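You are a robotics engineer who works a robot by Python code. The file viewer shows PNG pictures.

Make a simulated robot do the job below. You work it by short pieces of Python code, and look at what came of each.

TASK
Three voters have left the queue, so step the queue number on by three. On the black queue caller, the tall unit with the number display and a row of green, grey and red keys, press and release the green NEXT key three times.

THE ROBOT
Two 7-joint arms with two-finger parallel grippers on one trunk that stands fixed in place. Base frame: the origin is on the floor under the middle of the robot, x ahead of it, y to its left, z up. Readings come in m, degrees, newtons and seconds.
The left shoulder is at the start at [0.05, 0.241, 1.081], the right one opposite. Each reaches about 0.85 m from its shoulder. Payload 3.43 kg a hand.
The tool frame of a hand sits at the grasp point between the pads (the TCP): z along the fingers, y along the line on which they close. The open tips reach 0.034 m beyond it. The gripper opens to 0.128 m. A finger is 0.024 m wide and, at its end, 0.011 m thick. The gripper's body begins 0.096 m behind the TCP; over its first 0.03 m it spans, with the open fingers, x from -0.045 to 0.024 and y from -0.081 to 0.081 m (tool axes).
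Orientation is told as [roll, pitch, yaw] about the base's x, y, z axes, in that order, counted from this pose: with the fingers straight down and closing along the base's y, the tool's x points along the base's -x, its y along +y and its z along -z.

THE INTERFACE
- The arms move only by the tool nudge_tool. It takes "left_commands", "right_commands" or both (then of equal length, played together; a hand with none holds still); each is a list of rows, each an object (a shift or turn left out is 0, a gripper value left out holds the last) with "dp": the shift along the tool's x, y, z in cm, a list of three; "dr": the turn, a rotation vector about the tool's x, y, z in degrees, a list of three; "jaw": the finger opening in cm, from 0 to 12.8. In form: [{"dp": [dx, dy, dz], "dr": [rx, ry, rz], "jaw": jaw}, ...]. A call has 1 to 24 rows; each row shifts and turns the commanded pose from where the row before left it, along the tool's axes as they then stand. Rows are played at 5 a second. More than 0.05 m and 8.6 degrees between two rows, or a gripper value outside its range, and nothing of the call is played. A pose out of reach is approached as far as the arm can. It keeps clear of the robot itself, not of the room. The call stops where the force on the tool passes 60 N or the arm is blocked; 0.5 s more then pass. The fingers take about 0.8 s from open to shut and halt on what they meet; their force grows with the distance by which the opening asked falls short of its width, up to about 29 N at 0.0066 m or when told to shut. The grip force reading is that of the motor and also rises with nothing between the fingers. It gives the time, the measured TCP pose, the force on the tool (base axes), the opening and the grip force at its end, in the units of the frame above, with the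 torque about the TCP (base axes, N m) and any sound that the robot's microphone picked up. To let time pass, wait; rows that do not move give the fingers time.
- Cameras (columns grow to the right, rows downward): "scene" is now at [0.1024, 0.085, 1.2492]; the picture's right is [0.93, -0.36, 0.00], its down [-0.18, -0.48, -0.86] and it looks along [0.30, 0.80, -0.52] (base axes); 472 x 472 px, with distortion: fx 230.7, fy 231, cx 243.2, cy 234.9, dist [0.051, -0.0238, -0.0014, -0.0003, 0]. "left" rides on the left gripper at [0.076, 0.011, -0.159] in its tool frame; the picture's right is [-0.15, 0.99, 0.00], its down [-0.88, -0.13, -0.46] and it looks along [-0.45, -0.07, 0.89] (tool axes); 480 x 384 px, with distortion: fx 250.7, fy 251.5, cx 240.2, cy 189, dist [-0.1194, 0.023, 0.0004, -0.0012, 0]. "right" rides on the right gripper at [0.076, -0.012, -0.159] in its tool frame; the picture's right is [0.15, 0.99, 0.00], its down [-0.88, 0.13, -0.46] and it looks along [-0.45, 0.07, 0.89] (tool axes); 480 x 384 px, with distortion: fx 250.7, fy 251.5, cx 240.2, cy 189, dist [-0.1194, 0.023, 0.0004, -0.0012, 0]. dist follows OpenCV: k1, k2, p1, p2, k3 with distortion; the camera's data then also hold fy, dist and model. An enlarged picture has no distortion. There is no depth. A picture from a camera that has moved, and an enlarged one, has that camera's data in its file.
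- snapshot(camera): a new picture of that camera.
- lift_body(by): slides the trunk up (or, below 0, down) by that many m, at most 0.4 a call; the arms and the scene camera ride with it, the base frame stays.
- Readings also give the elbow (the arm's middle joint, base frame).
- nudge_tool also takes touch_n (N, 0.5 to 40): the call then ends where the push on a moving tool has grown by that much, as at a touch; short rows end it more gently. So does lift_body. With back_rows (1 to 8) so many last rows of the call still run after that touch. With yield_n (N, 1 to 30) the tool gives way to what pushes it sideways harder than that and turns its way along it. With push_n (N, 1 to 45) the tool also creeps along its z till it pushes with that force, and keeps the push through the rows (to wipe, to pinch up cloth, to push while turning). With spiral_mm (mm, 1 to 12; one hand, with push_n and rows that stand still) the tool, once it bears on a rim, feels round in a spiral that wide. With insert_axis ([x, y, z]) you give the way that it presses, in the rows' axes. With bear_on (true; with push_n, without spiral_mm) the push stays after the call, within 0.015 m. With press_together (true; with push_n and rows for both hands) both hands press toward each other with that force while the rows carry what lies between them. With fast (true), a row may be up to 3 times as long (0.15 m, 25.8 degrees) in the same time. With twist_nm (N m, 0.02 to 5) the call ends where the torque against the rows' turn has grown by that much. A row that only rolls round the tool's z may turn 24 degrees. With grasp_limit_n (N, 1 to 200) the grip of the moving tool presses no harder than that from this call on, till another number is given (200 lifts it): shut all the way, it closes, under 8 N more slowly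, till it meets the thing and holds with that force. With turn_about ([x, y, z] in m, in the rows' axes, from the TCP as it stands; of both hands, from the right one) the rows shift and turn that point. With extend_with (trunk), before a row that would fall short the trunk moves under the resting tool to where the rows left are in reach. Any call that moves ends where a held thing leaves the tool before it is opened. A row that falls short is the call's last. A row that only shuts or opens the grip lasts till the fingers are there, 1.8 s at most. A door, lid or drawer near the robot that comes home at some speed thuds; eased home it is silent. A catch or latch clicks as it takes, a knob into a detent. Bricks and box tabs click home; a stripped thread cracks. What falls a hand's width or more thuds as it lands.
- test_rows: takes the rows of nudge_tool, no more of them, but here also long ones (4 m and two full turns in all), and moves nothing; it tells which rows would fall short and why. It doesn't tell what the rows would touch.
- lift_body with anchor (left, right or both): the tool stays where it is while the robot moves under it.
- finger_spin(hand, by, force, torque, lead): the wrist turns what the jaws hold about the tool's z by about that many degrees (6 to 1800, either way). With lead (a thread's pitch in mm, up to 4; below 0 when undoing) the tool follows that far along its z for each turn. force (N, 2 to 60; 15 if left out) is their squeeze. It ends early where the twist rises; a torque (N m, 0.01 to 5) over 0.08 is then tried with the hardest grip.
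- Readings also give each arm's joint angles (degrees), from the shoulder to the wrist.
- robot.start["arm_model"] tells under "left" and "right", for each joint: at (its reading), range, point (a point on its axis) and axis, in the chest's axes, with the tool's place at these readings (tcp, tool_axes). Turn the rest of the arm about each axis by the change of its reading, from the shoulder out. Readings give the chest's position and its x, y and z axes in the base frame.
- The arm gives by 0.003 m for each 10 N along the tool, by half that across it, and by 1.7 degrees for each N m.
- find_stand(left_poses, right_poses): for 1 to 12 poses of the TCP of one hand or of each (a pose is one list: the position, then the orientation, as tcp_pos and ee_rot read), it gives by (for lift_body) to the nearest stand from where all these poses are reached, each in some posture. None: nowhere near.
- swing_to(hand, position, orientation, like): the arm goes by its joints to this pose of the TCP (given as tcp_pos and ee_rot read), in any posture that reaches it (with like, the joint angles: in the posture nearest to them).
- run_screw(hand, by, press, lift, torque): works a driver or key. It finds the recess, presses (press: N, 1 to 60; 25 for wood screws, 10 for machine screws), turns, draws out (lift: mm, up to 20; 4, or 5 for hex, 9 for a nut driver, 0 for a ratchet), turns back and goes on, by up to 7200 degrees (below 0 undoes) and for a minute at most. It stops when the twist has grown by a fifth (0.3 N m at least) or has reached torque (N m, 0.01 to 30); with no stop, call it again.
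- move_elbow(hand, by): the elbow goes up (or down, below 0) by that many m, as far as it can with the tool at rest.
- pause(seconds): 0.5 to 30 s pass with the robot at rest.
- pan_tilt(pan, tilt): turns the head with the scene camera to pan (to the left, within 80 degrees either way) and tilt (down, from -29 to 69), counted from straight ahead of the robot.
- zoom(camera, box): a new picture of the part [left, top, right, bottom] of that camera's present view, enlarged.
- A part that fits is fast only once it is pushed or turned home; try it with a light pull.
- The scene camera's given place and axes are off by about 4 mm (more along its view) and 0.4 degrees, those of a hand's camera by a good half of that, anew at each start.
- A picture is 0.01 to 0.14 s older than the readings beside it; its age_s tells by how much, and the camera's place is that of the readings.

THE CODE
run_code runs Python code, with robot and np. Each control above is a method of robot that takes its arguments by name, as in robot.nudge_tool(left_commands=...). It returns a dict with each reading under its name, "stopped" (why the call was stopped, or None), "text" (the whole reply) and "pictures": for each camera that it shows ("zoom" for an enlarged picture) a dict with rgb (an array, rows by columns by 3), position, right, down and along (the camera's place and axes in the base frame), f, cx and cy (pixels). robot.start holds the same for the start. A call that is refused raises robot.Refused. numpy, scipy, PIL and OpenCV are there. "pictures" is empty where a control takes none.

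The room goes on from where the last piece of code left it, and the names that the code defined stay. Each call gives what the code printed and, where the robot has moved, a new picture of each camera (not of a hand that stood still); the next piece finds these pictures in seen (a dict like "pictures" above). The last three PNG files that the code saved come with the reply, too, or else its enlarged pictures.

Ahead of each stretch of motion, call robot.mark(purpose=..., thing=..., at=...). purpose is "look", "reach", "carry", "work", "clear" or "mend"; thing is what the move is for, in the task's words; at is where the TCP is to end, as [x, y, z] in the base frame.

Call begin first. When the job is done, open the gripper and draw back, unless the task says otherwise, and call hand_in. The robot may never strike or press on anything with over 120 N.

Request:
begin()

```text
The code runs in /workdir/runs/start0.
clock: 0.0
left_tcp_pos: [0.2871, 0.3847, 1.0335]
left_ee_rot: [0.0, 0.0, 0.0]
left_force: [0.5, -0.7, 0.2]
left_moment: [0.0, -0.02, -0.02]
left_grip_width: 0.1279
left_finger_force: 0.0
left_joint angles: [17.9, 112.3, 8.7, 121.1, 123.0, -100.8, 32.5]
left_elbow: [0.0318, 0.5249, 1.201]
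right_tcp_pos: [0.4405, 0.0039, 1.0717]
right_ee_rot: [0.0, 0.0, 0.0]
right_force: [-0.2, 0.3, -0.2]
right_moment: [0.03, 0.01, 0.02]
right_grip_width: 0.1279
right_finger_force: 0.0
right_joint angles: [110.1, 6.3, -74.8, 73.4, -74.6, 111.5, -107.3]
right_elbow: [0.3404, -0.2579, 1.1941]
trunk travel left (down, up): [-0.253, 0.148]
chest position: [-0.0, -0.0001, 1.0812]
chest axes: [[1.0, 0.0, 0.0], [0.0, 1.0, 0.0], [0.0, 0.0, 1.0]]
head pan, tilt: [69.2, 31.2]
at 0 s; pictures: scene, right, left
```

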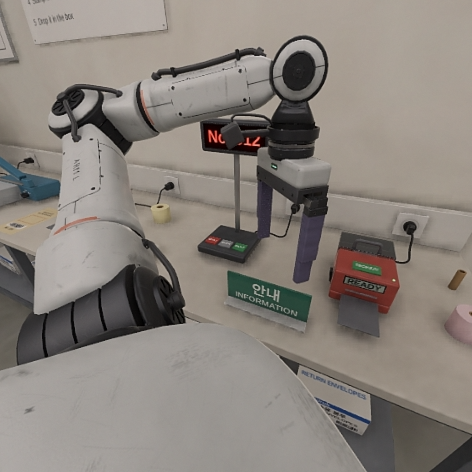

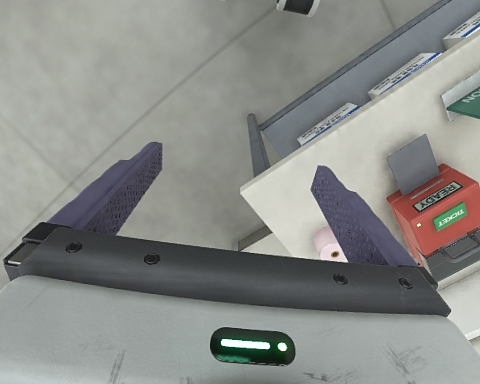

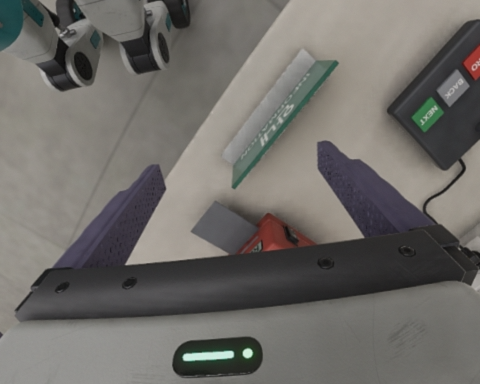

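```python
import numpy as np, cv2
from PIL import Image
S=robot.start
print(S.keys())
for k,p in S['pictures'].items():
    print(k,{a:(b if a!='rgb' else b.shape) for a,b in p.items()})
print(S['arm_model'])
z1=robot.zoom(camera='scene',box=[185,205,275,275])
z2=robot.zoom(camera='left',box=[370,20,480,180])
z3=robot.zoom(camera='scene',box=[160,100,340,280])
for i,z in enumerate([z1,z2,z3]):
    p=z['pictures']['zoom']
    print({a:(b if a!='rgb' else b.shape) for a,b in p.items()})
    Image.fromarray(p['rgb']).save(f'z{i}.png')
```

```text
dict_keys(['stopped', 'text', 'clock', 'left_tcp_pos', 'left_ee_rot', 'left_force', 'left_moment', 'left_grip_width', 'left_finger_force', 'left_joint angles', 'left_elbow', 'right_tcp_pos', 'right_ee_rot', 'right_force', 'right_moment', 'right_grip_width', 'right_finger_force', 'right_joint angles', 'right_elbow', 'trunk travel left (down, up)', 'chest position', 'chest axes', 'head pan, tilt', 'pictures', 'arm_model'])
scene {'position': array([0.1024, 0.085 , 1.2492]), 'right': array([ 0.9348, -0.3551,  0.    ]), 'down': array([-0.1841, -0.4846, -0.8552]), 'along': array([ 0.3037,  0.7994, -0.5183]), 'f': 230.7, 'cx': 243.2, 'cy': 234.9, 'fy': 231.0, 'dist': array([ 0.051 , -0.0238, -0.0014, -0.0003,  0.    ]), 'model': 'radial', 'age_s': 0.032, 'rgb': (472, 472, 3)}
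right {'position': array([ 0.363 , -0.0075,  1.2326]), 'right': array([-1.448e-01,  9.895e-01,  7.000e-04]), 'down': array([0.881 , 0.1285, 0.4554]), 'along': array([ 0.4505,  0.0666, -0.8903]), 'f': 250.7, 'cx': 240.2, 'cy': 189.0, 'fy': 251.5, 'dist': array([-0.1194,  0.023 ,  0.0004, -0.0012,  0.    ]), 'model': 'radial', 'age_s': 0.041, 'rgb': (384, 480, 3)}
left {'position': array([0.2103, 0.3949, 1.1928]), 'right': array([1.460e-01, 9.893e-01, 2.000e-04]), 'down': array([ 0.8814, -0.1302,  0.4541]), 'along': array([ 0.4492, -0.0662, -0.891 ]), 'f': 250.7, 'cx': 240.2, 'cy': 189.0, 'fy': 251.5, 'dist': array([-0.1194,  0.023 ,  0.0004, -0.0012,  0.    ]), 'model': 'radial', 'age_s': 0.033, 'rgb': (384, 480, 3)}
{'left': {'at': [17.87, 112.27, 8.74, 121.08, 122.97, -100.84, 32.46], 'range': [[-66.0, 170.0], [-23.0, 147.0], [-147.0, 147.0], [2.0, 144.0], [-164.0, 164.0], [-115.0, 115.0], [-172.0, 172.0]], 'point': [[0.05, 0.1767, 0.0], [0.05, 0.2411, 0.0], [0.0392, 0.3272, 0.0335], [0.0319, 0.5269, 0.1206], [0.1187, 0.4915, 0.1493], [0.2878, 0.384, 0.1877], [0.2878, 0.384, 0.1327]], 'axis': [[0.0, -1.0, 0.0], [0.9518, 0.0, 0.3068], [0.1163, -0.9254, -0.3607], [0.4253, 0.3746, -0.8239], [-0.8288, 0.527, -0.1882], [-0.5366, -0.8438, -0.0001], [-0.0001, 0.0, 1.0]], 'slides': [False, False, False, False, False, False, False], 'tcp': [0.2878, 0.384, -0.0483], 'tool_axes': [[-1.0, -0.0002, -0.0001], [-0.0002, 1.0, 0.0], [0.0001, 0.0, -1.0]]}, 'right': {'at': [110.09, 6.27, -74.84, 73.39, -74.61, 111.54, -107.25], 'range': [[-66.0, 170.0], [-23.0, 147.0], [-147.0, 147.0], [2.0, 144.0], [-164.0, 164.0], [-115.0, 115.0], [-172.0, 172.0]], 'point': [[0.05, -0.1768, 0.0], [0.05, -0.2412, 0.0], [0.1368, -0.2513, 0.0318], [0.3396, -0.2558, 0.1115], [0.3839, -0.1781, 0.1517], [0.4401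, 0.003, 0.2267], [0.4401, 0.0031, 0.1717]], 'axis': [[0.0, -1.0, 0.0], [0.3436, 0.0, -0.9391], [0.9335, -0.1093, 0.3415], [-0.3584, -0.2599, 0.8966], [0.2756, 0.8882, 0.3676], [-0.9551, 0.2964, 0.0], [0.0001, 0.0005, -1.0]], 'slides': [False, False, False, False, False, False, False], 'tcp': [0.4401, 0.0032, -0.0093], 'tool_axes': [[-1.0, -0.0002, -0.0001], [-0.0002, 1.0, 0.0005], [0.0001, 0.0005, -1.0]]}}
{'position': array([0.1024, 0.085 , 1.2492]), 'right': array([ 0.9348, -0.3551,  0.    ]), 'down': array([-0.1841, -0.4846, -0.8552]), 'along': array([ 0.3037,  0.7994, -0.5183]), 'f': 1213.2, 'cx': 304.9, 'cy': 209.3, 'age_s': 0.032, 'rgb': (472, 472, 3)}
{'position': array([0.2103, 0.3949, 1.1928]), 'right': array([1.460e-01, 9.893e-01, 2.000e-04]), 'down': array([ 0.8814, -0.1302,  0.4541]), 'along': array([ 0.4492, -0.0662, -0.891 ]), 'f': 511.3, 'cx': -106.3, 'cy': 402.9, 'age_s': 0.033, 'rgb': (384, 480, 3)}
{'position': array([0.1024, 0.085 , 1.2492]), 'right': array([ 0.9348, -0.3551,  0.    ]), 'down': array([-0.1841, -0.4846, -0.8552]), 'along': array([ 0.3037,  0.7994, -0.5183]), 'f': 609.7, 'cx': 218.2, 'cy': 351.7, 'age_s': 0.032, 'rgb': (472, 472, 3)}
at 0 s; pictures: z0.png, z1.png, z2.png
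```

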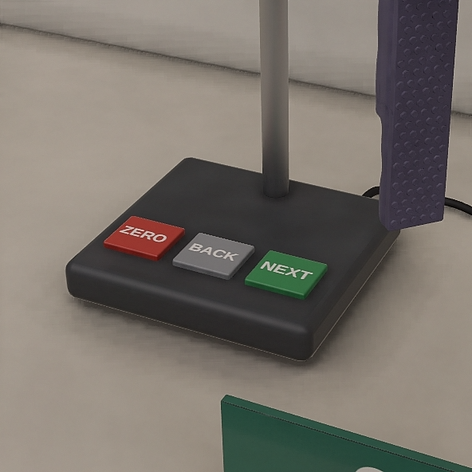

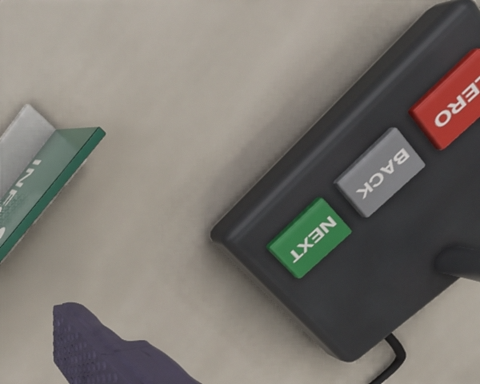

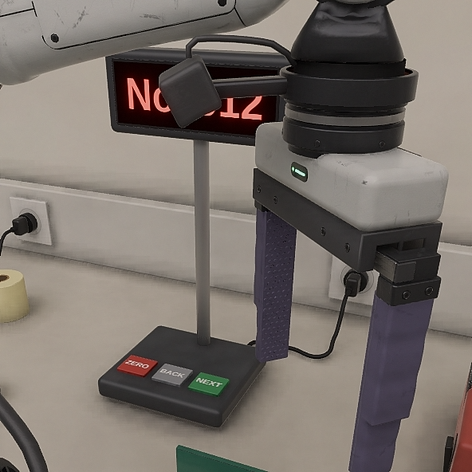

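```python
def ray(p,u,v):
    if 'dist' in p and p.get('dist') is not None:
        K=np.array([[p['f'],0,p['cx']],[0,p.get('fy',p['f']),p['cy']],[0,0,1]])
        x,y=cv2.undistortPoints(np.array([[[u,v]]],float),K,np.array(p['dist']))[0,0]
    else:
        x=(u-p['cx'])/p['f']; y=(v-p['cy'])/p['f']
    d=np.array(p['right'])*x+np.array(p['down'])*y+np.array(p['along'])
    return np.array(p['position']),d/np.linalg.norm(d)
def tri(*rs):
    A=np.zeros((3,3));b=np.zeros(3)
    for o,d in rs:
        M=np.eye(3)-np.outer(d,d);A+=M;b+=M@o
    X=np.linalg.solve(A,b)
    return X,[round(float(np.linalg.norm(np.cross(X-o,d))),4) for o,d in rs]
def onz(p,u,v,z):
    o,d=ray(p,u,v);return o+d*(z-o[2])/d[2]
def proj(p,X):
    d=np.array(X)-p['position'];c=np.array([d@p['right'],d@p['down'],d@p['along']])
    if 'dist' in p:
        K=np.array([[p['f'],0,p['cx']],[0,p.get('fy',p['f']),p['cy']],[0,0,1]])
        return cv2.projectPoints(c.reshape(1,1,3),np.zeros(3),np.zeros(3),K,np.array(p['dist']))[0][0,0]
    return np.array([c[0]/c[2]*p['f']+p['cx'],c[1]/c[2]*p['f']+p['cy']])
np.set_printoptions(precision=4,suppress=True)
A=z1['pictures']['zoom'];B=z2['pictures']['zoom'];C=z3['pictures']['zoom']
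pairs={'next c':((286,271),(310,238)),'n front-left':((245,280),(322,197)),'n front-right':((304,295),(268,249)),'n back-right':((327,264),(298,279)),'n back-left':((271,250),(352,230)),
'back c':((213,253),(382,172)),'pole foot':((276,193),(448,261))}
for k,(a,b) in pairs.items():
    print(k,*tri(ray(A,*a),ray(B,*b)))
z4=robot.zoom(camera='scene',box=[195,105,275,165])
z5=robot.zoom(camera='scene',box=[210,250,330,350])
z6=robot.zoom(camera='left',box=[200,40,370,200])
for i,z in enumerate([z4,z5,z6]):
    Image.fromarray(z['pictures']['zoom']['rgb']).resize((z['pictures']['zoom']['rgb'].shape[1]*2,z['pictures']['zoom']['rgb'].shape[0]*2)).save(f'y{i}.png')
```

```text
next c [0.3106 0.6683 0.8295] [0.0009, 0.0009]
n front-left [0.2852 0.6728 0.8261] [0.0011, 0.0011]
n front-right [0.3137 0.6428 0.8275] [0.0, 0.0]
n back-right [0.3379 0.6663 0.8294] [0.0001, 0.0001]
n back-left [0.3102 0.6966 0.8278] [0.0014, 0.0014]
back c [0.2749 0.7065 0.8277] [0.0013, 0.0013]
pole foot [0.3449 0.7811 0.816 ] [0.0002, 0.0002]
at 0 s; pictures: y0.png, y1.png, y2.png
```

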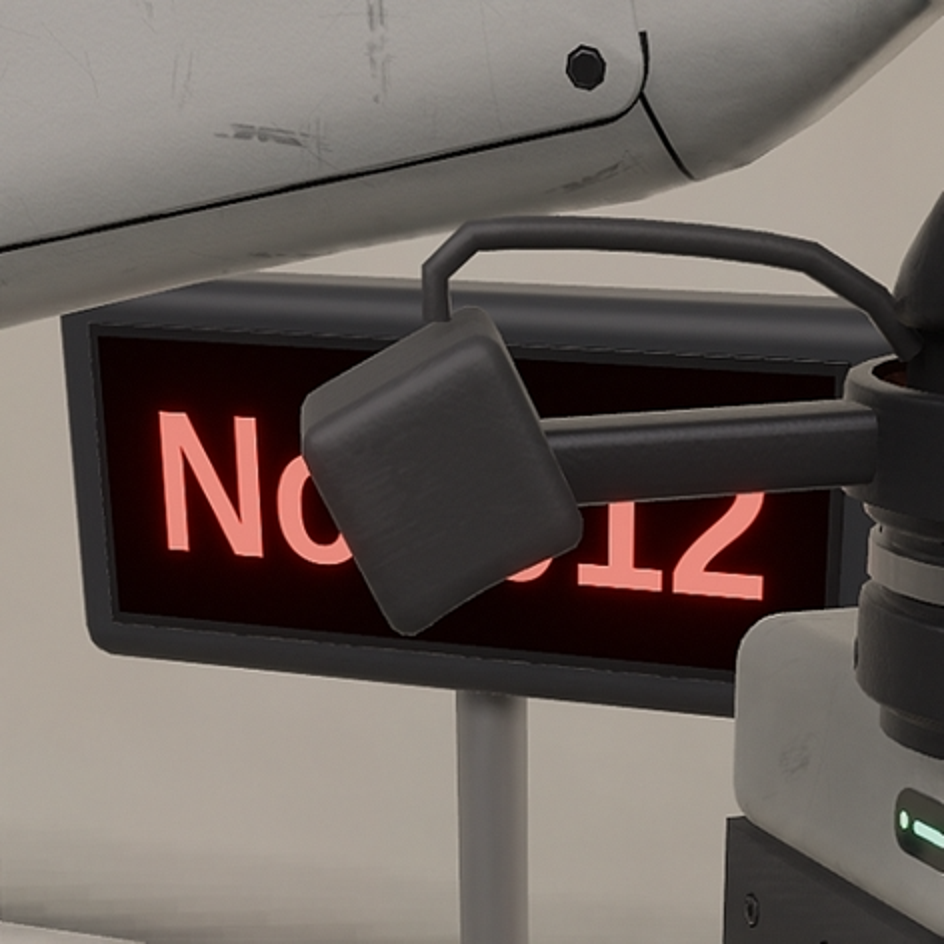

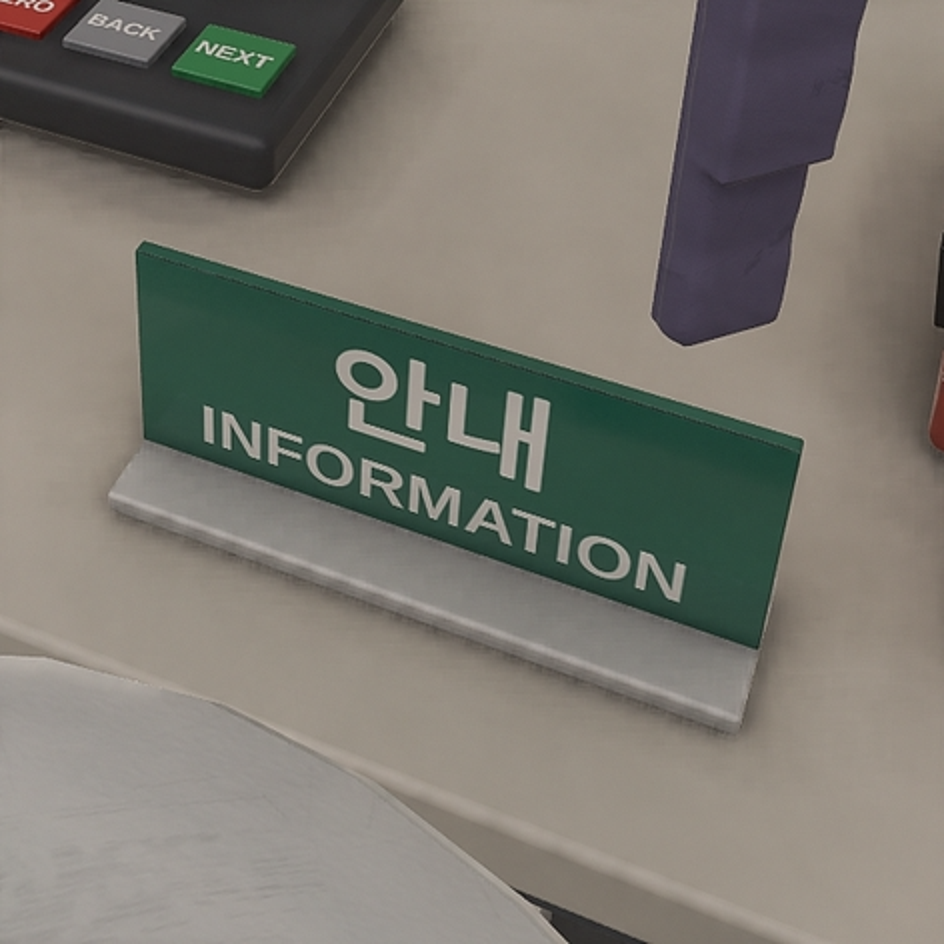

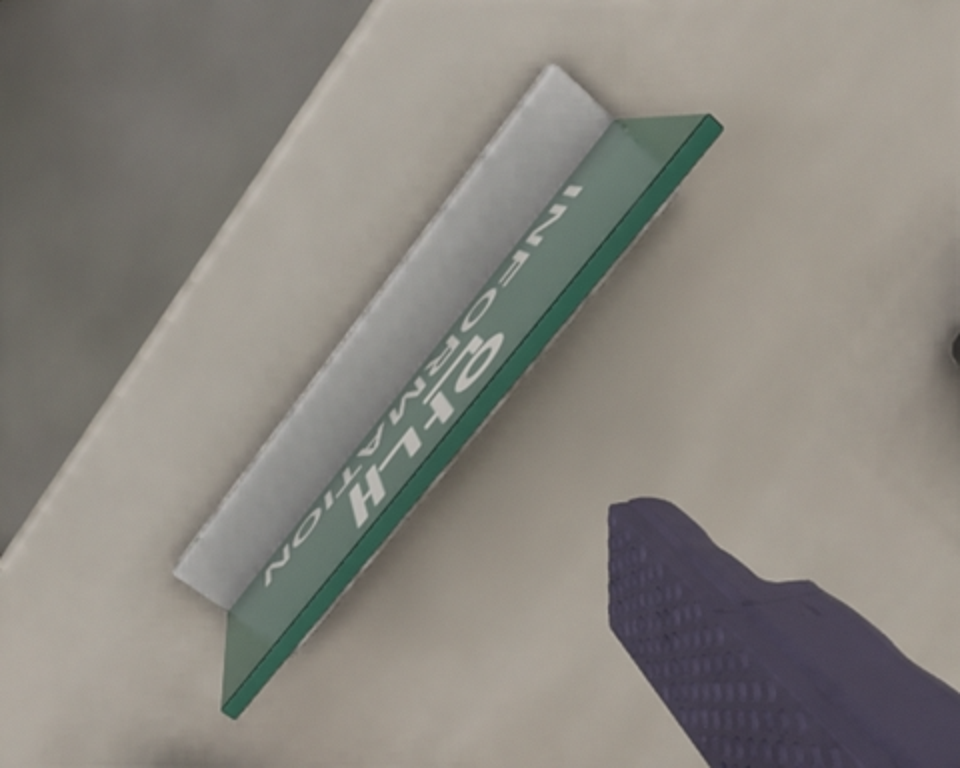

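```python
D=z4['pictures']['zoom'];E=z5['pictures']['zoom'];F=z6['pictures']['zoom']
for k,(a,b) in {'sign TL':((141,246),(716,121)),'sign TR':((802,444),(228,713)),'foot FL':((109,495),(552,64)),'foot FR':((741,722),(174,573))}.items():
    print(k,*tri(ray(E,a[0]/2,a[1]/2),ray(F,b[0]/2,b[1]/2)))
pf=onz(A,276,192,0.823);print('pole',pf)
for n,uv in {'FL':(67,268),'FR':(311,338),'BL':(186,158),'BR':(398,208)}.items(): print(n,onz(A,*uv,0.821))
key=np.array([0.3115,0.669,0.828])
rowd=np.array([0.69,-0.724,0]);back=np.array([0.724,0.69,0])
print('pole rel',(pf-key)@rowd,(pf-key)@back)
# display front plane: 2cm ahead of pole
for off in (0.015,0.025):
  for n,uv in {'TL':(105,57),'BL':(113,131),'BR?':(290,150),'TR?':(295,68)}.items():
    o,d=ray(C,*uv);t=((pf-off*back-o)@back)/(d@back);X=o+t*d
    print(off,n,X,(X-key)@rowd,(X-key)@back)
```

```text
sign TL [0.2216 0.5061 0.8827] [0.0008, 0.0008]
sign TR [0.363  0.3626 0.8844] [0.0001, 0.0001]
foot FL [0.2016 0.4854 0.8023] [0.0007, 0.0007]
foot FR [0.3442 0.3433 0.8012] [0.0002, 0.0002]
pole [0.3416 0.7711 0.823 ]
FL [0.1877 0.7319 0.821 ]
FR [0.3055 0.6097 0.821 ]
BL [0.2977 0.8441 0.821 ]
BR [0.4133 0.7245 0.821 ]
pole rel -0.053167738690007564 0.09227009910854389
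0.015 TL [0.2533 0.8421 1.1769] -0.1654831504259137 0.07726595910854382
0.015 BL [0.2548 0.8404 1.097 ] -0.16323555226168057 0.07726595910854389
0.015 BR? [0.4093 0.6784 1.097 ] 0.06066274138084675 0.0772659591085439
0.015 TR? [0.4094 0.6783 1.1763] 0.060791857914400144 0.0772659591085438
0.025 TL [0.2509 0.8301 1.1781] -0.15845128527619978 0.06726319910854393
0.025 BL [0.2524 0.8285 1.0994] -0.15623928190915423 0.0672631991085439
0.025 BR? [0.4044 0.669  1.0994] 0.06411317579183969 0.06726319910854381
0.025 TR? [0.4045 0.6689 1.1775] 0.06424024753068788 0.06726319910854389
at 0 s; pictures: none, as the robot has not moved
```

```python
from scipy.spatial.transform import Rotation as Rot, Slerp
R00=np.diag([-1.,1,-1])
def Rof(rpy): return Rot.from_euler('xyz',rpy,degrees=True).as_matrix()@R00
def rows_from(poses,jaws=None):
    out=[]
    for i in range(1,len(poses)):
        (p0,R0),(p1,R1)=poses[i-1],poses[i]
        r={'dp':(R0.T@(p1-p0)*100).tolist(),'dr':Rot.from_matrix(R0.T@R1).as_rotvec(degrees=True).tolist()}
        if jaws is not None: r['jaw']=float(jaws[i-1])
        out.append(r)
    return out
def line(p0,R0,p1,R1,n):
    sl=Slerp([0,1],Rot.from_matrix([R0,R1]))
    ss=[(1-np.cos(np.pi*i/n))/2 for i in range(n+1)]
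    return [(p0+(p1-p0)*s,sl(s).as_matrix()) for s in ss]
Rp=Rof([0,-18,43.6]);print(Rp)
tipoff=np.array([0.006,0,0.034])
tcp_touch=key-Rp@tipoff
hover=tcp_touch+np.array([0,0,0.03])
print(tcp_touch,hover)
p0=np.array(S['left_tcp_pos']);R0=Rof(S['left_ee_rot'])
n=14
rows=rows_from(line(p0,R0,hover,Rp,n),jaws=[max(0,12.8*(1-(i+1)/8)) for i in range(n)])
t=robot.test_rows(left_commands=rows+[{'dp':(Rp.T@np.array([0,0,-3.6])).tolist()}]);print(t['text'])
w=tcp_touch-0.236*Rp[:,2];print('wrist',w,(w-key)@back)
```

```text
[[-0.6887 -0.6896  0.2238]
 [-0.6559  0.7242  0.2131]
 [-0.309   0.     -0.9511]]
[0.308  0.6657 0.8622] [0.308  0.6657 0.8922]
every row is in reach
wrist [0.2552 0.6154 1.0866] -0.07773896910851098
at 0 s; pictures: scene
```

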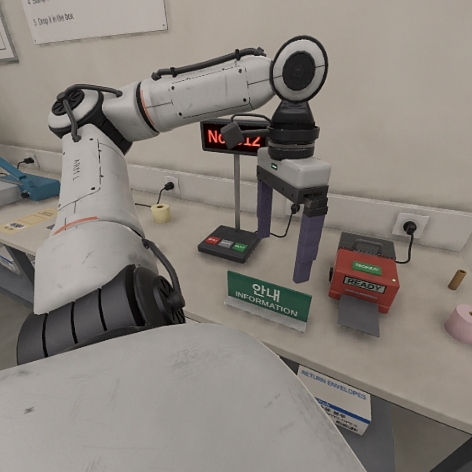

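```python
robot.mark(purpose='reach',thing='green NEXT key',at=hover.tolist())
r=robot.nudge_tool(left_commands=rows);print(r['text'])
za=robot.zoom(camera='scene',box=[185,205,275,275])
zb=robot.zoom(camera='left',box=[160,90,320,218])
zc=robot.zoom(camera='scene',box=[180,95,300,185])
for i,z in enumerate([za,zb,zc]):
    im=z['pictures']['zoom']['rgb'];Image.fromarray(im).resize((im.shape[1]*2,im.shape[0]*2)).save(f'a{i}.png')
```

```text
clock: 3.3
left_tcp_pos: [0.3077, 0.6653, 0.8919]
left_ee_rot: [-0.1, -18.1, 43.4]
left_force: [0.1, 0.7, 0.3]
left_moment: [0.0, 0.03, 0.01]
left_grip_width: 0.0002
left_finger_force: 22.6
left_joint angles: [44.2, 116.1, -57.7, 98.8, 97.1, -61.8, 33.2]
left_elbow: [-0.0276, 0.5254, 1.1751]
right_tcp_pos: [0.4406, 0.0038, 1.0716]
right_ee_rot: [0.0, 0.0, 0.0]
right_force: [0.1, 0.2, 0.6]
right_moment: [0.03, -0.02, -0.02]
right_grip_width: 0.1279
right_finger_force: 0.0
right_joint angles: [110.1, 6.3, -74.8, 73.4, -74.6, 111.5, -107.3]
right_elbow: [0.3404, -0.2579, 1.1941]
left joints allow a turn about the tool's z of: [200.0, -140.0]
trunk travel left (down, up): [-0.253, 0.148]
chest position: [-0.0, -0.0001, 1.0811]
chest axes: [[1.0, 0.0, 0.0], [0.0, 1.0, 0.0], [0.0, 0.0, 1.0]]
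head pan, tilt: [69.2, 31.2]
at 3 s; pictures: scene, left, a0.png, a1.png, a2.png
```

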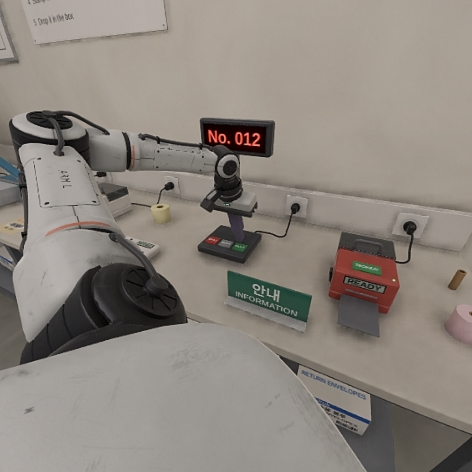

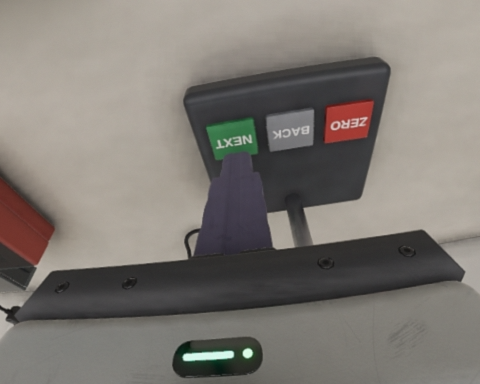

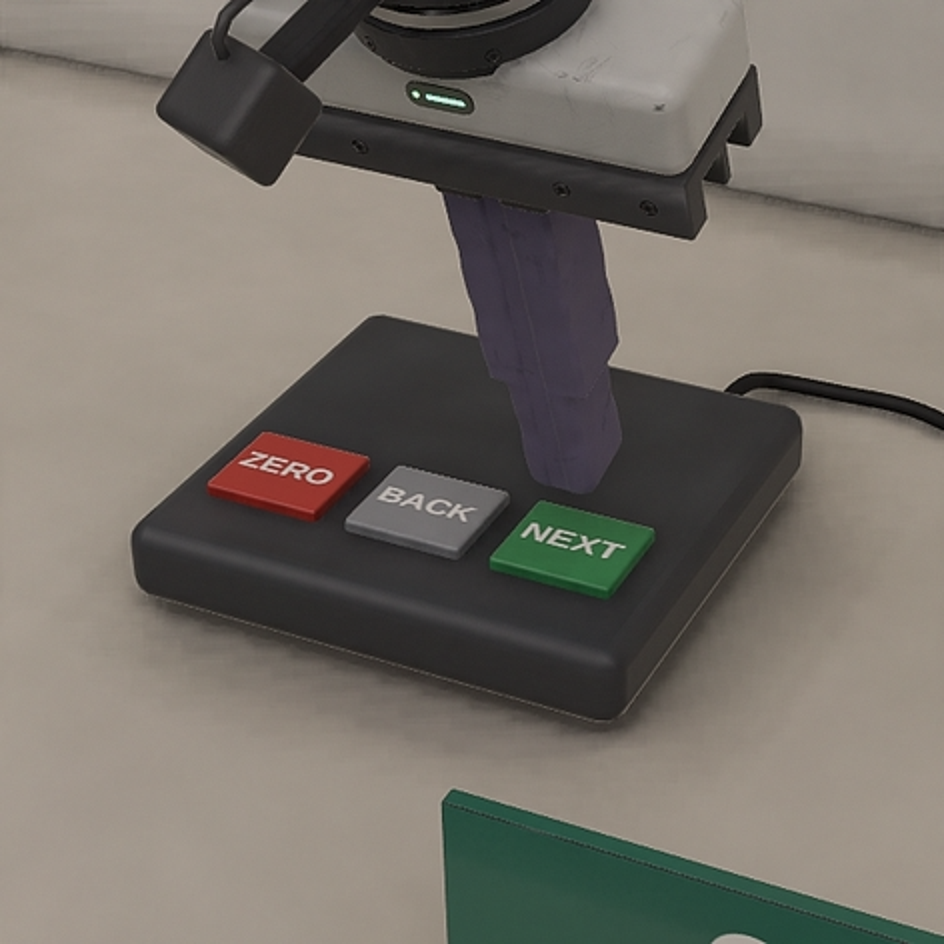

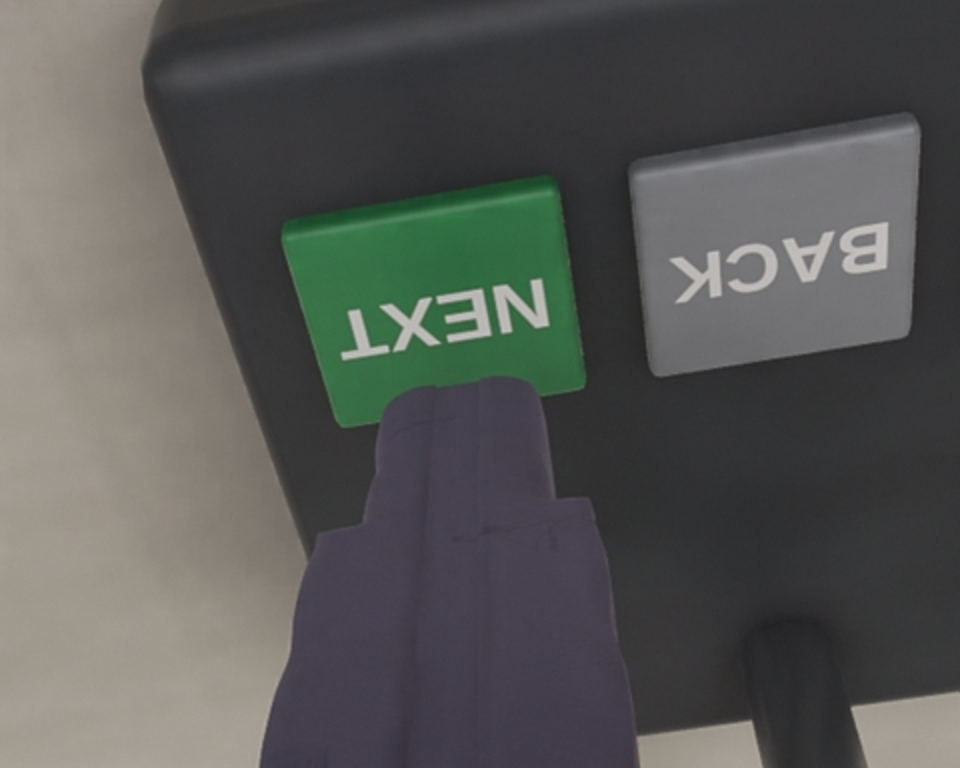

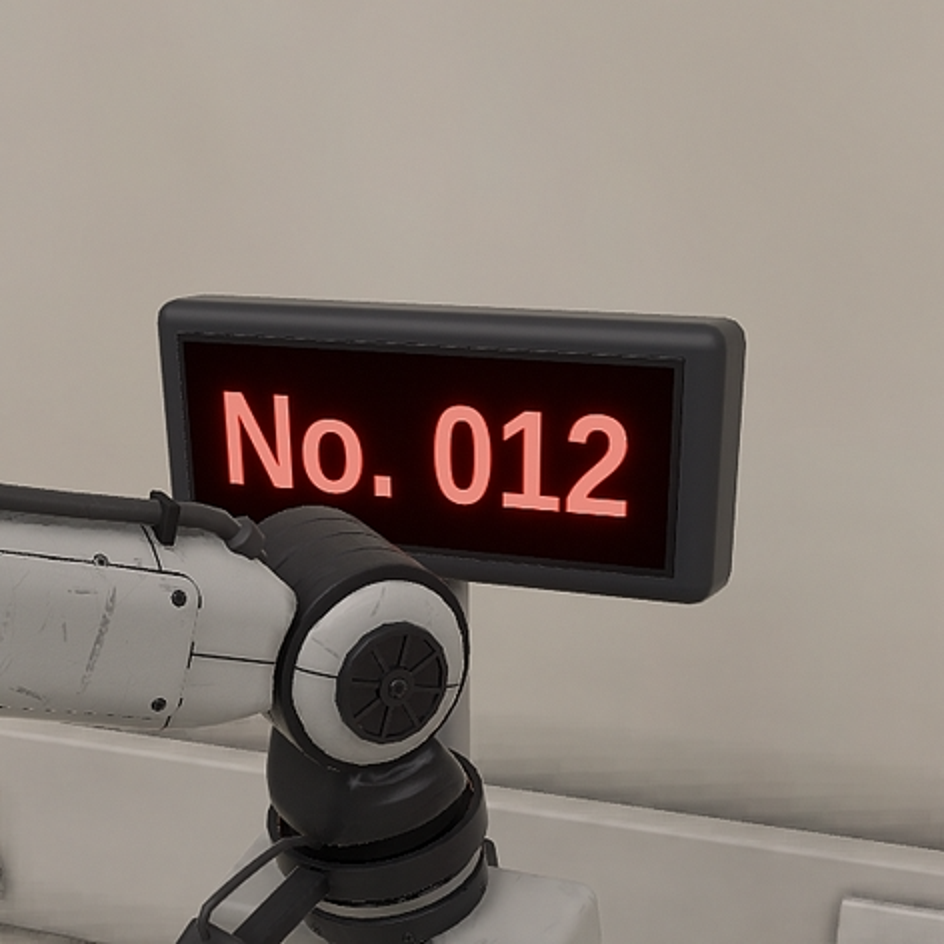

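```python
G=zb['pictures']['zoom']
cs={'fl':((245,280),(322,197),(556,190)),'fr':((304,295),(268,249),(283,235)),'br':((327,264),(298,279),(340,428)),'bl':((271,250),(352,230),(586,388))}
P=[]
for k,(a,b,g) in cs.items():
    X,e=tri(ray(A,*a),ray(B,*b),ray(G,g[0]/2,g[1]/2));P.append(X);print(k,X,e,tri(ray(B,*b),ray(G,g[0]/2,g[1]/2))[0], onz(G,g[0]/2,g[1]/2,0.828))
print(np.mean(P,0))
H=za['pictures']['zoom']
print('tip',tri(ray(H,560/2,489/2),ray(G,458/2,382/2)))
```

```text
fl [0.2843 0.6667 0.8319] [0.0014, 0.0022, 0.0017] [0.2816 0.662  0.8414] [0.2875 0.6678 0.828 ]
fr [0.3124 0.638  0.8325] [0.0013, 0.0012, 0.0011] [0.3111 0.6365 0.8368] [0.316  0.6388 0.828 ]
br [0.3367 0.6623 0.8337] [0.0013, 0.0009, 0.0014] [0.3352 0.6606 0.8377] [0.3423 0.6647 0.828 ]
bl [0.3091 0.6912 0.8327] [0.0015, 0.0022, 0.0014] [0.3053 0.6858 0.8419] [0.3132 0.6937 0.828 ]
[0.3106 0.6646 0.8327]
tip (array([0.3072, 0.6638, 0.8533]), [0.0012, 0.0012])
at 3 s; pictures: none, as the robot has not moved
```

```python
def W(v): return {'dp':(Rp.T@np.array(v,float)*100).tolist()}
robot.mark(purpose='work',thing='green NEXT key',at=[0.308,0.663,0.876])
r=robot.nudge_tool(left_commands=[W([0,-0.0025,-0.012])]+[W([0,0,-0.002])]*12+[W([0,0,0.014])],touch_n=6,back_rows=1);print(r['text'])
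def look():
    za=robot.zoom(camera='scene',box=[185,205,275,275])
    zc=robot.zoom(camera='scene',box=[180,95,300,185])
    for i,z in enumerate([za,zc]):
        Image.fromarray(z['pictures']['zoom']['rgb']).save(f'b{i}.png')
look()
```

```text
clock: 6.5
left_tcp_pos: [0.3088, 0.6617, 0.8828]
left_ee_rot: [-0.1, -18.1, 43.4]
left_force: [-0.7, 1.8, -0.9]
left_moment: [0.0, 0.01, 0.0]
left_grip_width: 0.0002
left_finger_force: 22.4
left_joint angles: [43.9, 116.0, -58.8, 99.7, 96.4, -60.4, 34.2]
left_elbow: [-0.0261, 0.5267, 1.1728]
right_tcp_pos: [0.4405, 0.0038, 1.0717]
right_ee_rot: [0.0, 0.0, 0.0]
right_force: [0.0, 0.8, 0.0]
right_moment: [0.0, 0.02, -0.02]
right_grip_width: 0.1279
right_finger_force: 0.0
right_joint angles: [110.1, 6.3, -74.8, 73.4, -74.6, 111.6, -107.3]
right_elbow: [0.3404, -0.2579, 1.1941]
left joints allow a turn about the tool's z of: [200.0, -140.0]
a touch in row 9; it went on from row 14
trunk travel left (down, up): [-0.253, 0.148]
chest position: [-0.0, -0.0002, 1.0811]
chest axes: [[1.0, 0.0, 0.0], [0.0, 1.0, 0.0001], [0.0, -0.0001, 1.0]]
head pan, tilt: [69.2, 31.2]
heard: click
at 7 s; pictures: scene, left, b0.png, b1.png
```

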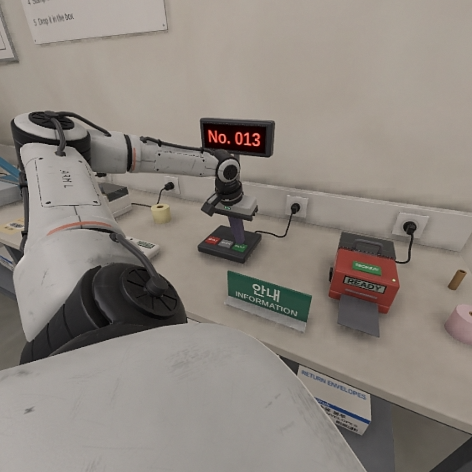

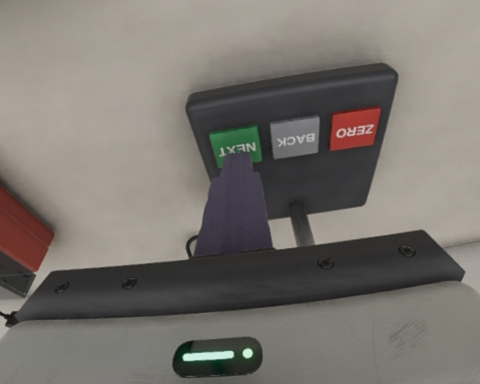

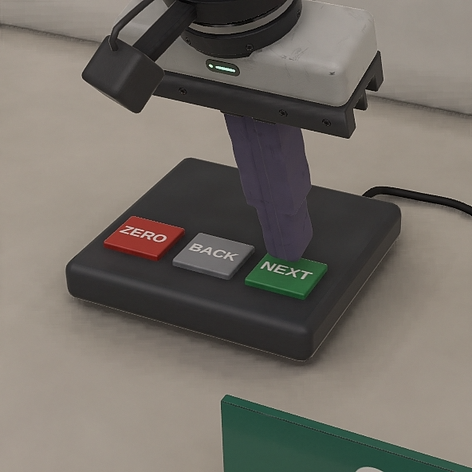

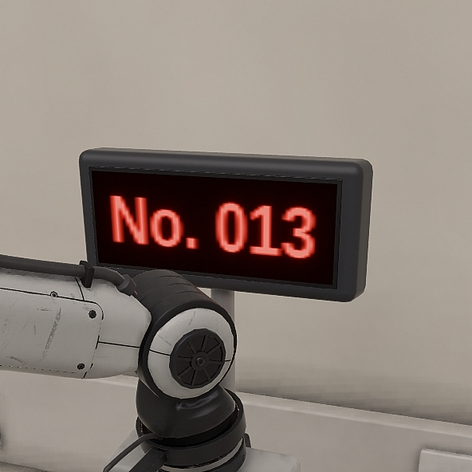

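```python
robot.mark(purpose='work',thing='green NEXT key',at=[0.309,0.662,0.883])
press=[W([0,0,-0.005])]+[W([0,0,-0.002])]*9+[W([0,0,0.014])]
r=robot.nudge_tool(left_commands=press,touch_n=6,back_rows=1);print(r['text'])
look()
```

```text
clock: 9.4
left_tcp_pos: [0.3105, 0.6628, 0.8838]
left_ee_rot: [-0.1, -18.1, 43.4]
left_force: [1.0, 0.2, -0.1]
left_moment: [0.02, 0.01, 0.03]
left_grip_width: 0.0002
left_finger_force: 22.5
left_joint angles: [43.7, 115.7, -58.5, 99.3, 96.4, -60.6, 34.1]
left_elbow: [-0.0252, 0.5287, 1.1758]
right_tcp_pos: [0.4406, 0.004, 1.0717]
right_ee_rot: [0.0, 0.0, 0.0]
right_force: [0.2, 0.4, 0.2]
right_moment: [0.01, 0.03, -0.02]
right_grip_width: 0.1279
right_finger_force: 0.1
right_joint angles: [110.1, 6.3, -74.8, 73.4, -74.6, 111.6, -107.3]
right_elbow: [0.3404, -0.2579, 1.1941]
left joints allow a turn about the tool's z of: [200.0, -140.0]
a touch in row 9; it went on from row 11
trunk travel left (down, up): [-0.253, 0.148]
chest position: [0.0001, -0.0, 1.0811]
chest axes: [[1.0, 0.0, -0.0001], [0.0, 1.0, -0.0001], [0.0001, 0.0001, 1.0]]
head pan, tilt: [69.2, 31.2]
heard: click
at 9 s; pictures: scene, b0.png, b1.png
```

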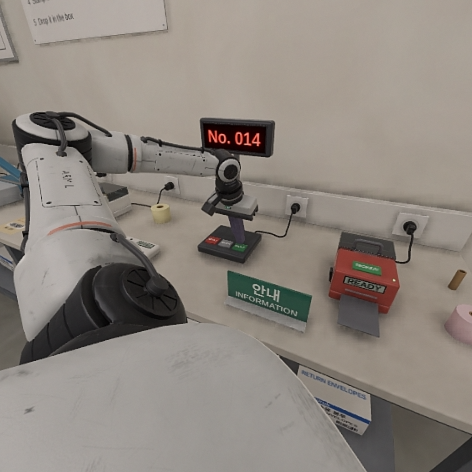

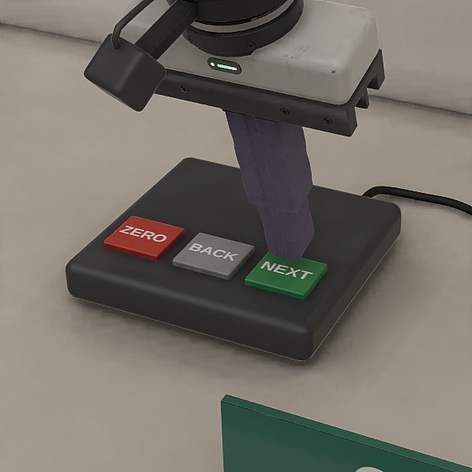

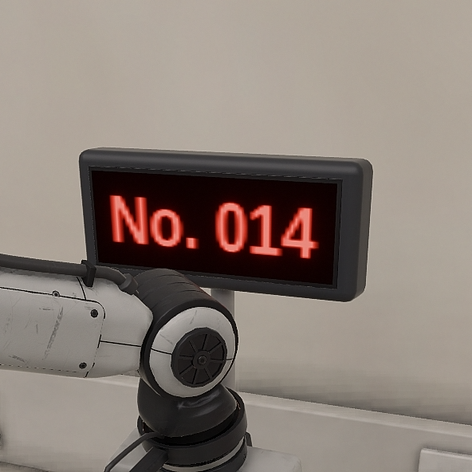

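```python
robot.mark(purpose='work',thing='green NEXT key',at=[0.310,0.662,0.883])
press=[W([-0.001,-0.0005,-0.006])]+[W([0,0,-0.002])]*9+[W([0,0,0.014])]
r=robot.nudge_tool(left_commands=press,touch_n=6,back_rows=1);print(r['text'])
look()
```

```text
clock: 12.0
left_tcp_pos: [0.3075, 0.662, 0.8837]
left_ee_rot: [-0.1, -18.1, 43.4]
left_force: [0.5, -0.3, 0.0]
left_moment: [0.03, 0.02, -0.01]
left_grip_width: 0.0002
left_finger_force: 22.7
left_joint angles: [43.8, 116.1, -58.8, 99.7, 96.6, -60.3, 34.1]
left_elbow: [-0.0263, 0.527, 1.1765]
right_tcp_pos: [0.4405, 0.0038, 1.0717]
right_ee_rot: [0.0, 0.0, 0.0]
right_force: [0.9, -0.7, -0.1]
right_moment: [-0.02, -0.02, 0.01]
right_grip_width: 0.1279
right_finger_force: 0.1
right_joint angles: [110.1, 6.3, -74.8, 73.4, -74.6, 111.6, -107.3]
right_elbow: [0.3404, -0.2579, 1.1941]
left joints allow a turn about the tool's z of: [200.0, -140.0]
a touch in row 8; it went on from row 11
trunk travel left (down, up): [-0.253, 0.148]
chest position: [-0.0, -0.0002, 1.0811]
chest axes: [[1.0, 0.0, 0.0], [0.0, 1.0, 0.0001], [0.0, -0.0001, 1.0]]
head pan, tilt: [69.2, 31.2]
heard: click
at 12 s; pictures: scene, b0.png, b1.png
```

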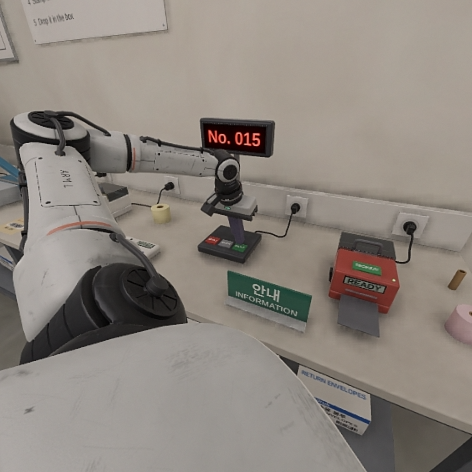

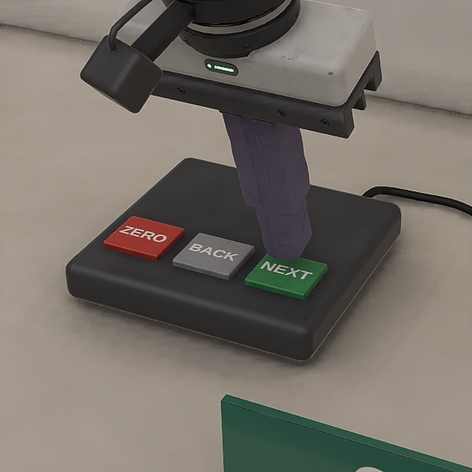

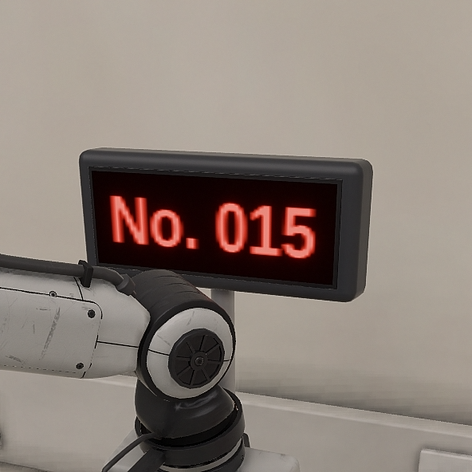

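```python
p0=np.array(r['left_tcp_pos']);end=np.array([0.28,0.54,1.01]);n=8
rows=rows_from(line(p0,Rp,end,Rp,n),jaws=[0,0,3,6,9,12.8,12.8,12.8])
t=robot.test_rows(left_commands=rows);print(t['text'])
if 'every row is in reach' in t['text']:
    robot.mark(purpose='clear',thing='queue caller',at=end.tolist())
    r=robot.nudge_tool(left_commands=rows);print(r['text'])
    look()
```

```text
every row is in reach
clock: 14.1
left_tcp_pos: [0.2803, 0.5401, 1.01]
left_ee_rot: [-0.1, -18.3, 43.5]
left_force: [-0.5, -0.3, -0.5]
left_moment: [-0.01, 0.0, 0.04]
left_grip_width: 0.1275
left_finger_force: 0.1
left_joint angles: [46.5, 129.0, -36.7, 119.8, 107.0, -78.2, 48.3]
left_elbow: [-0.0716, 0.4874, 1.2213]
right_tcp_pos: [0.4405, 0.0039, 1.0717]
right_ee_rot: [0.0, 0.0, 0.0]
right_force: [-0.2, -1.0, -0.1]
right_moment: [0.01, -0.01, 0.0]
right_grip_width: 0.1279
right_finger_force: 0.1
right_joint angles: [110.1, 6.3, -74.8, 73.4, -74.6, 111.6, -107.3]
right_elbow: [0.3404, -0.2579, 1.1941]
left joints allow a turn about the tool's z of: [220.0, -130.0]
trunk travel left (down, up): [-0.253, 0.148]
chest position: [-0.0, -0.0001, 1.0811]
chest axes: [[1.0, 0.0, 0.0001], [0.0, 1.0, 0.0], [-0.0001, 0.0, 1.0]]
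head pan, tilt: [69.2, 31.2]
at 14 s; pictures: scene, left, b0.png, b1.png
```

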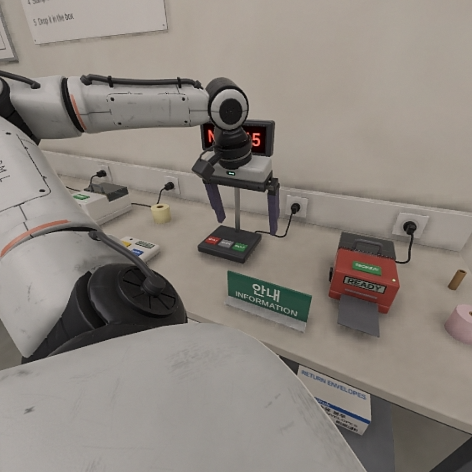

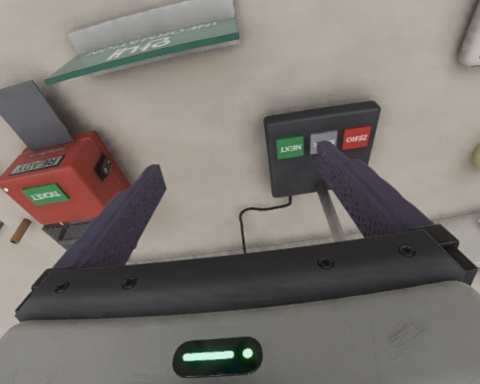

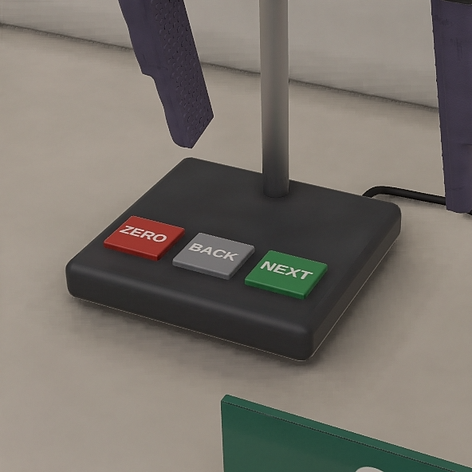

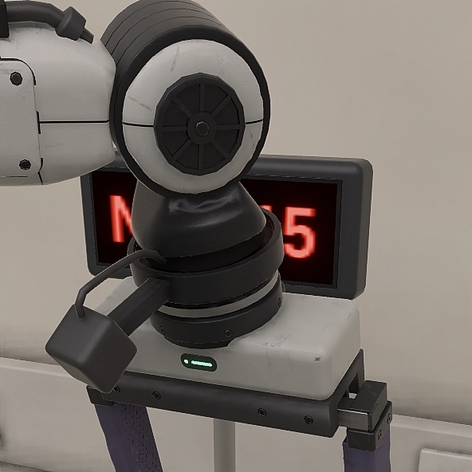

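Request:
hand_in()

```text
Handed in.
```

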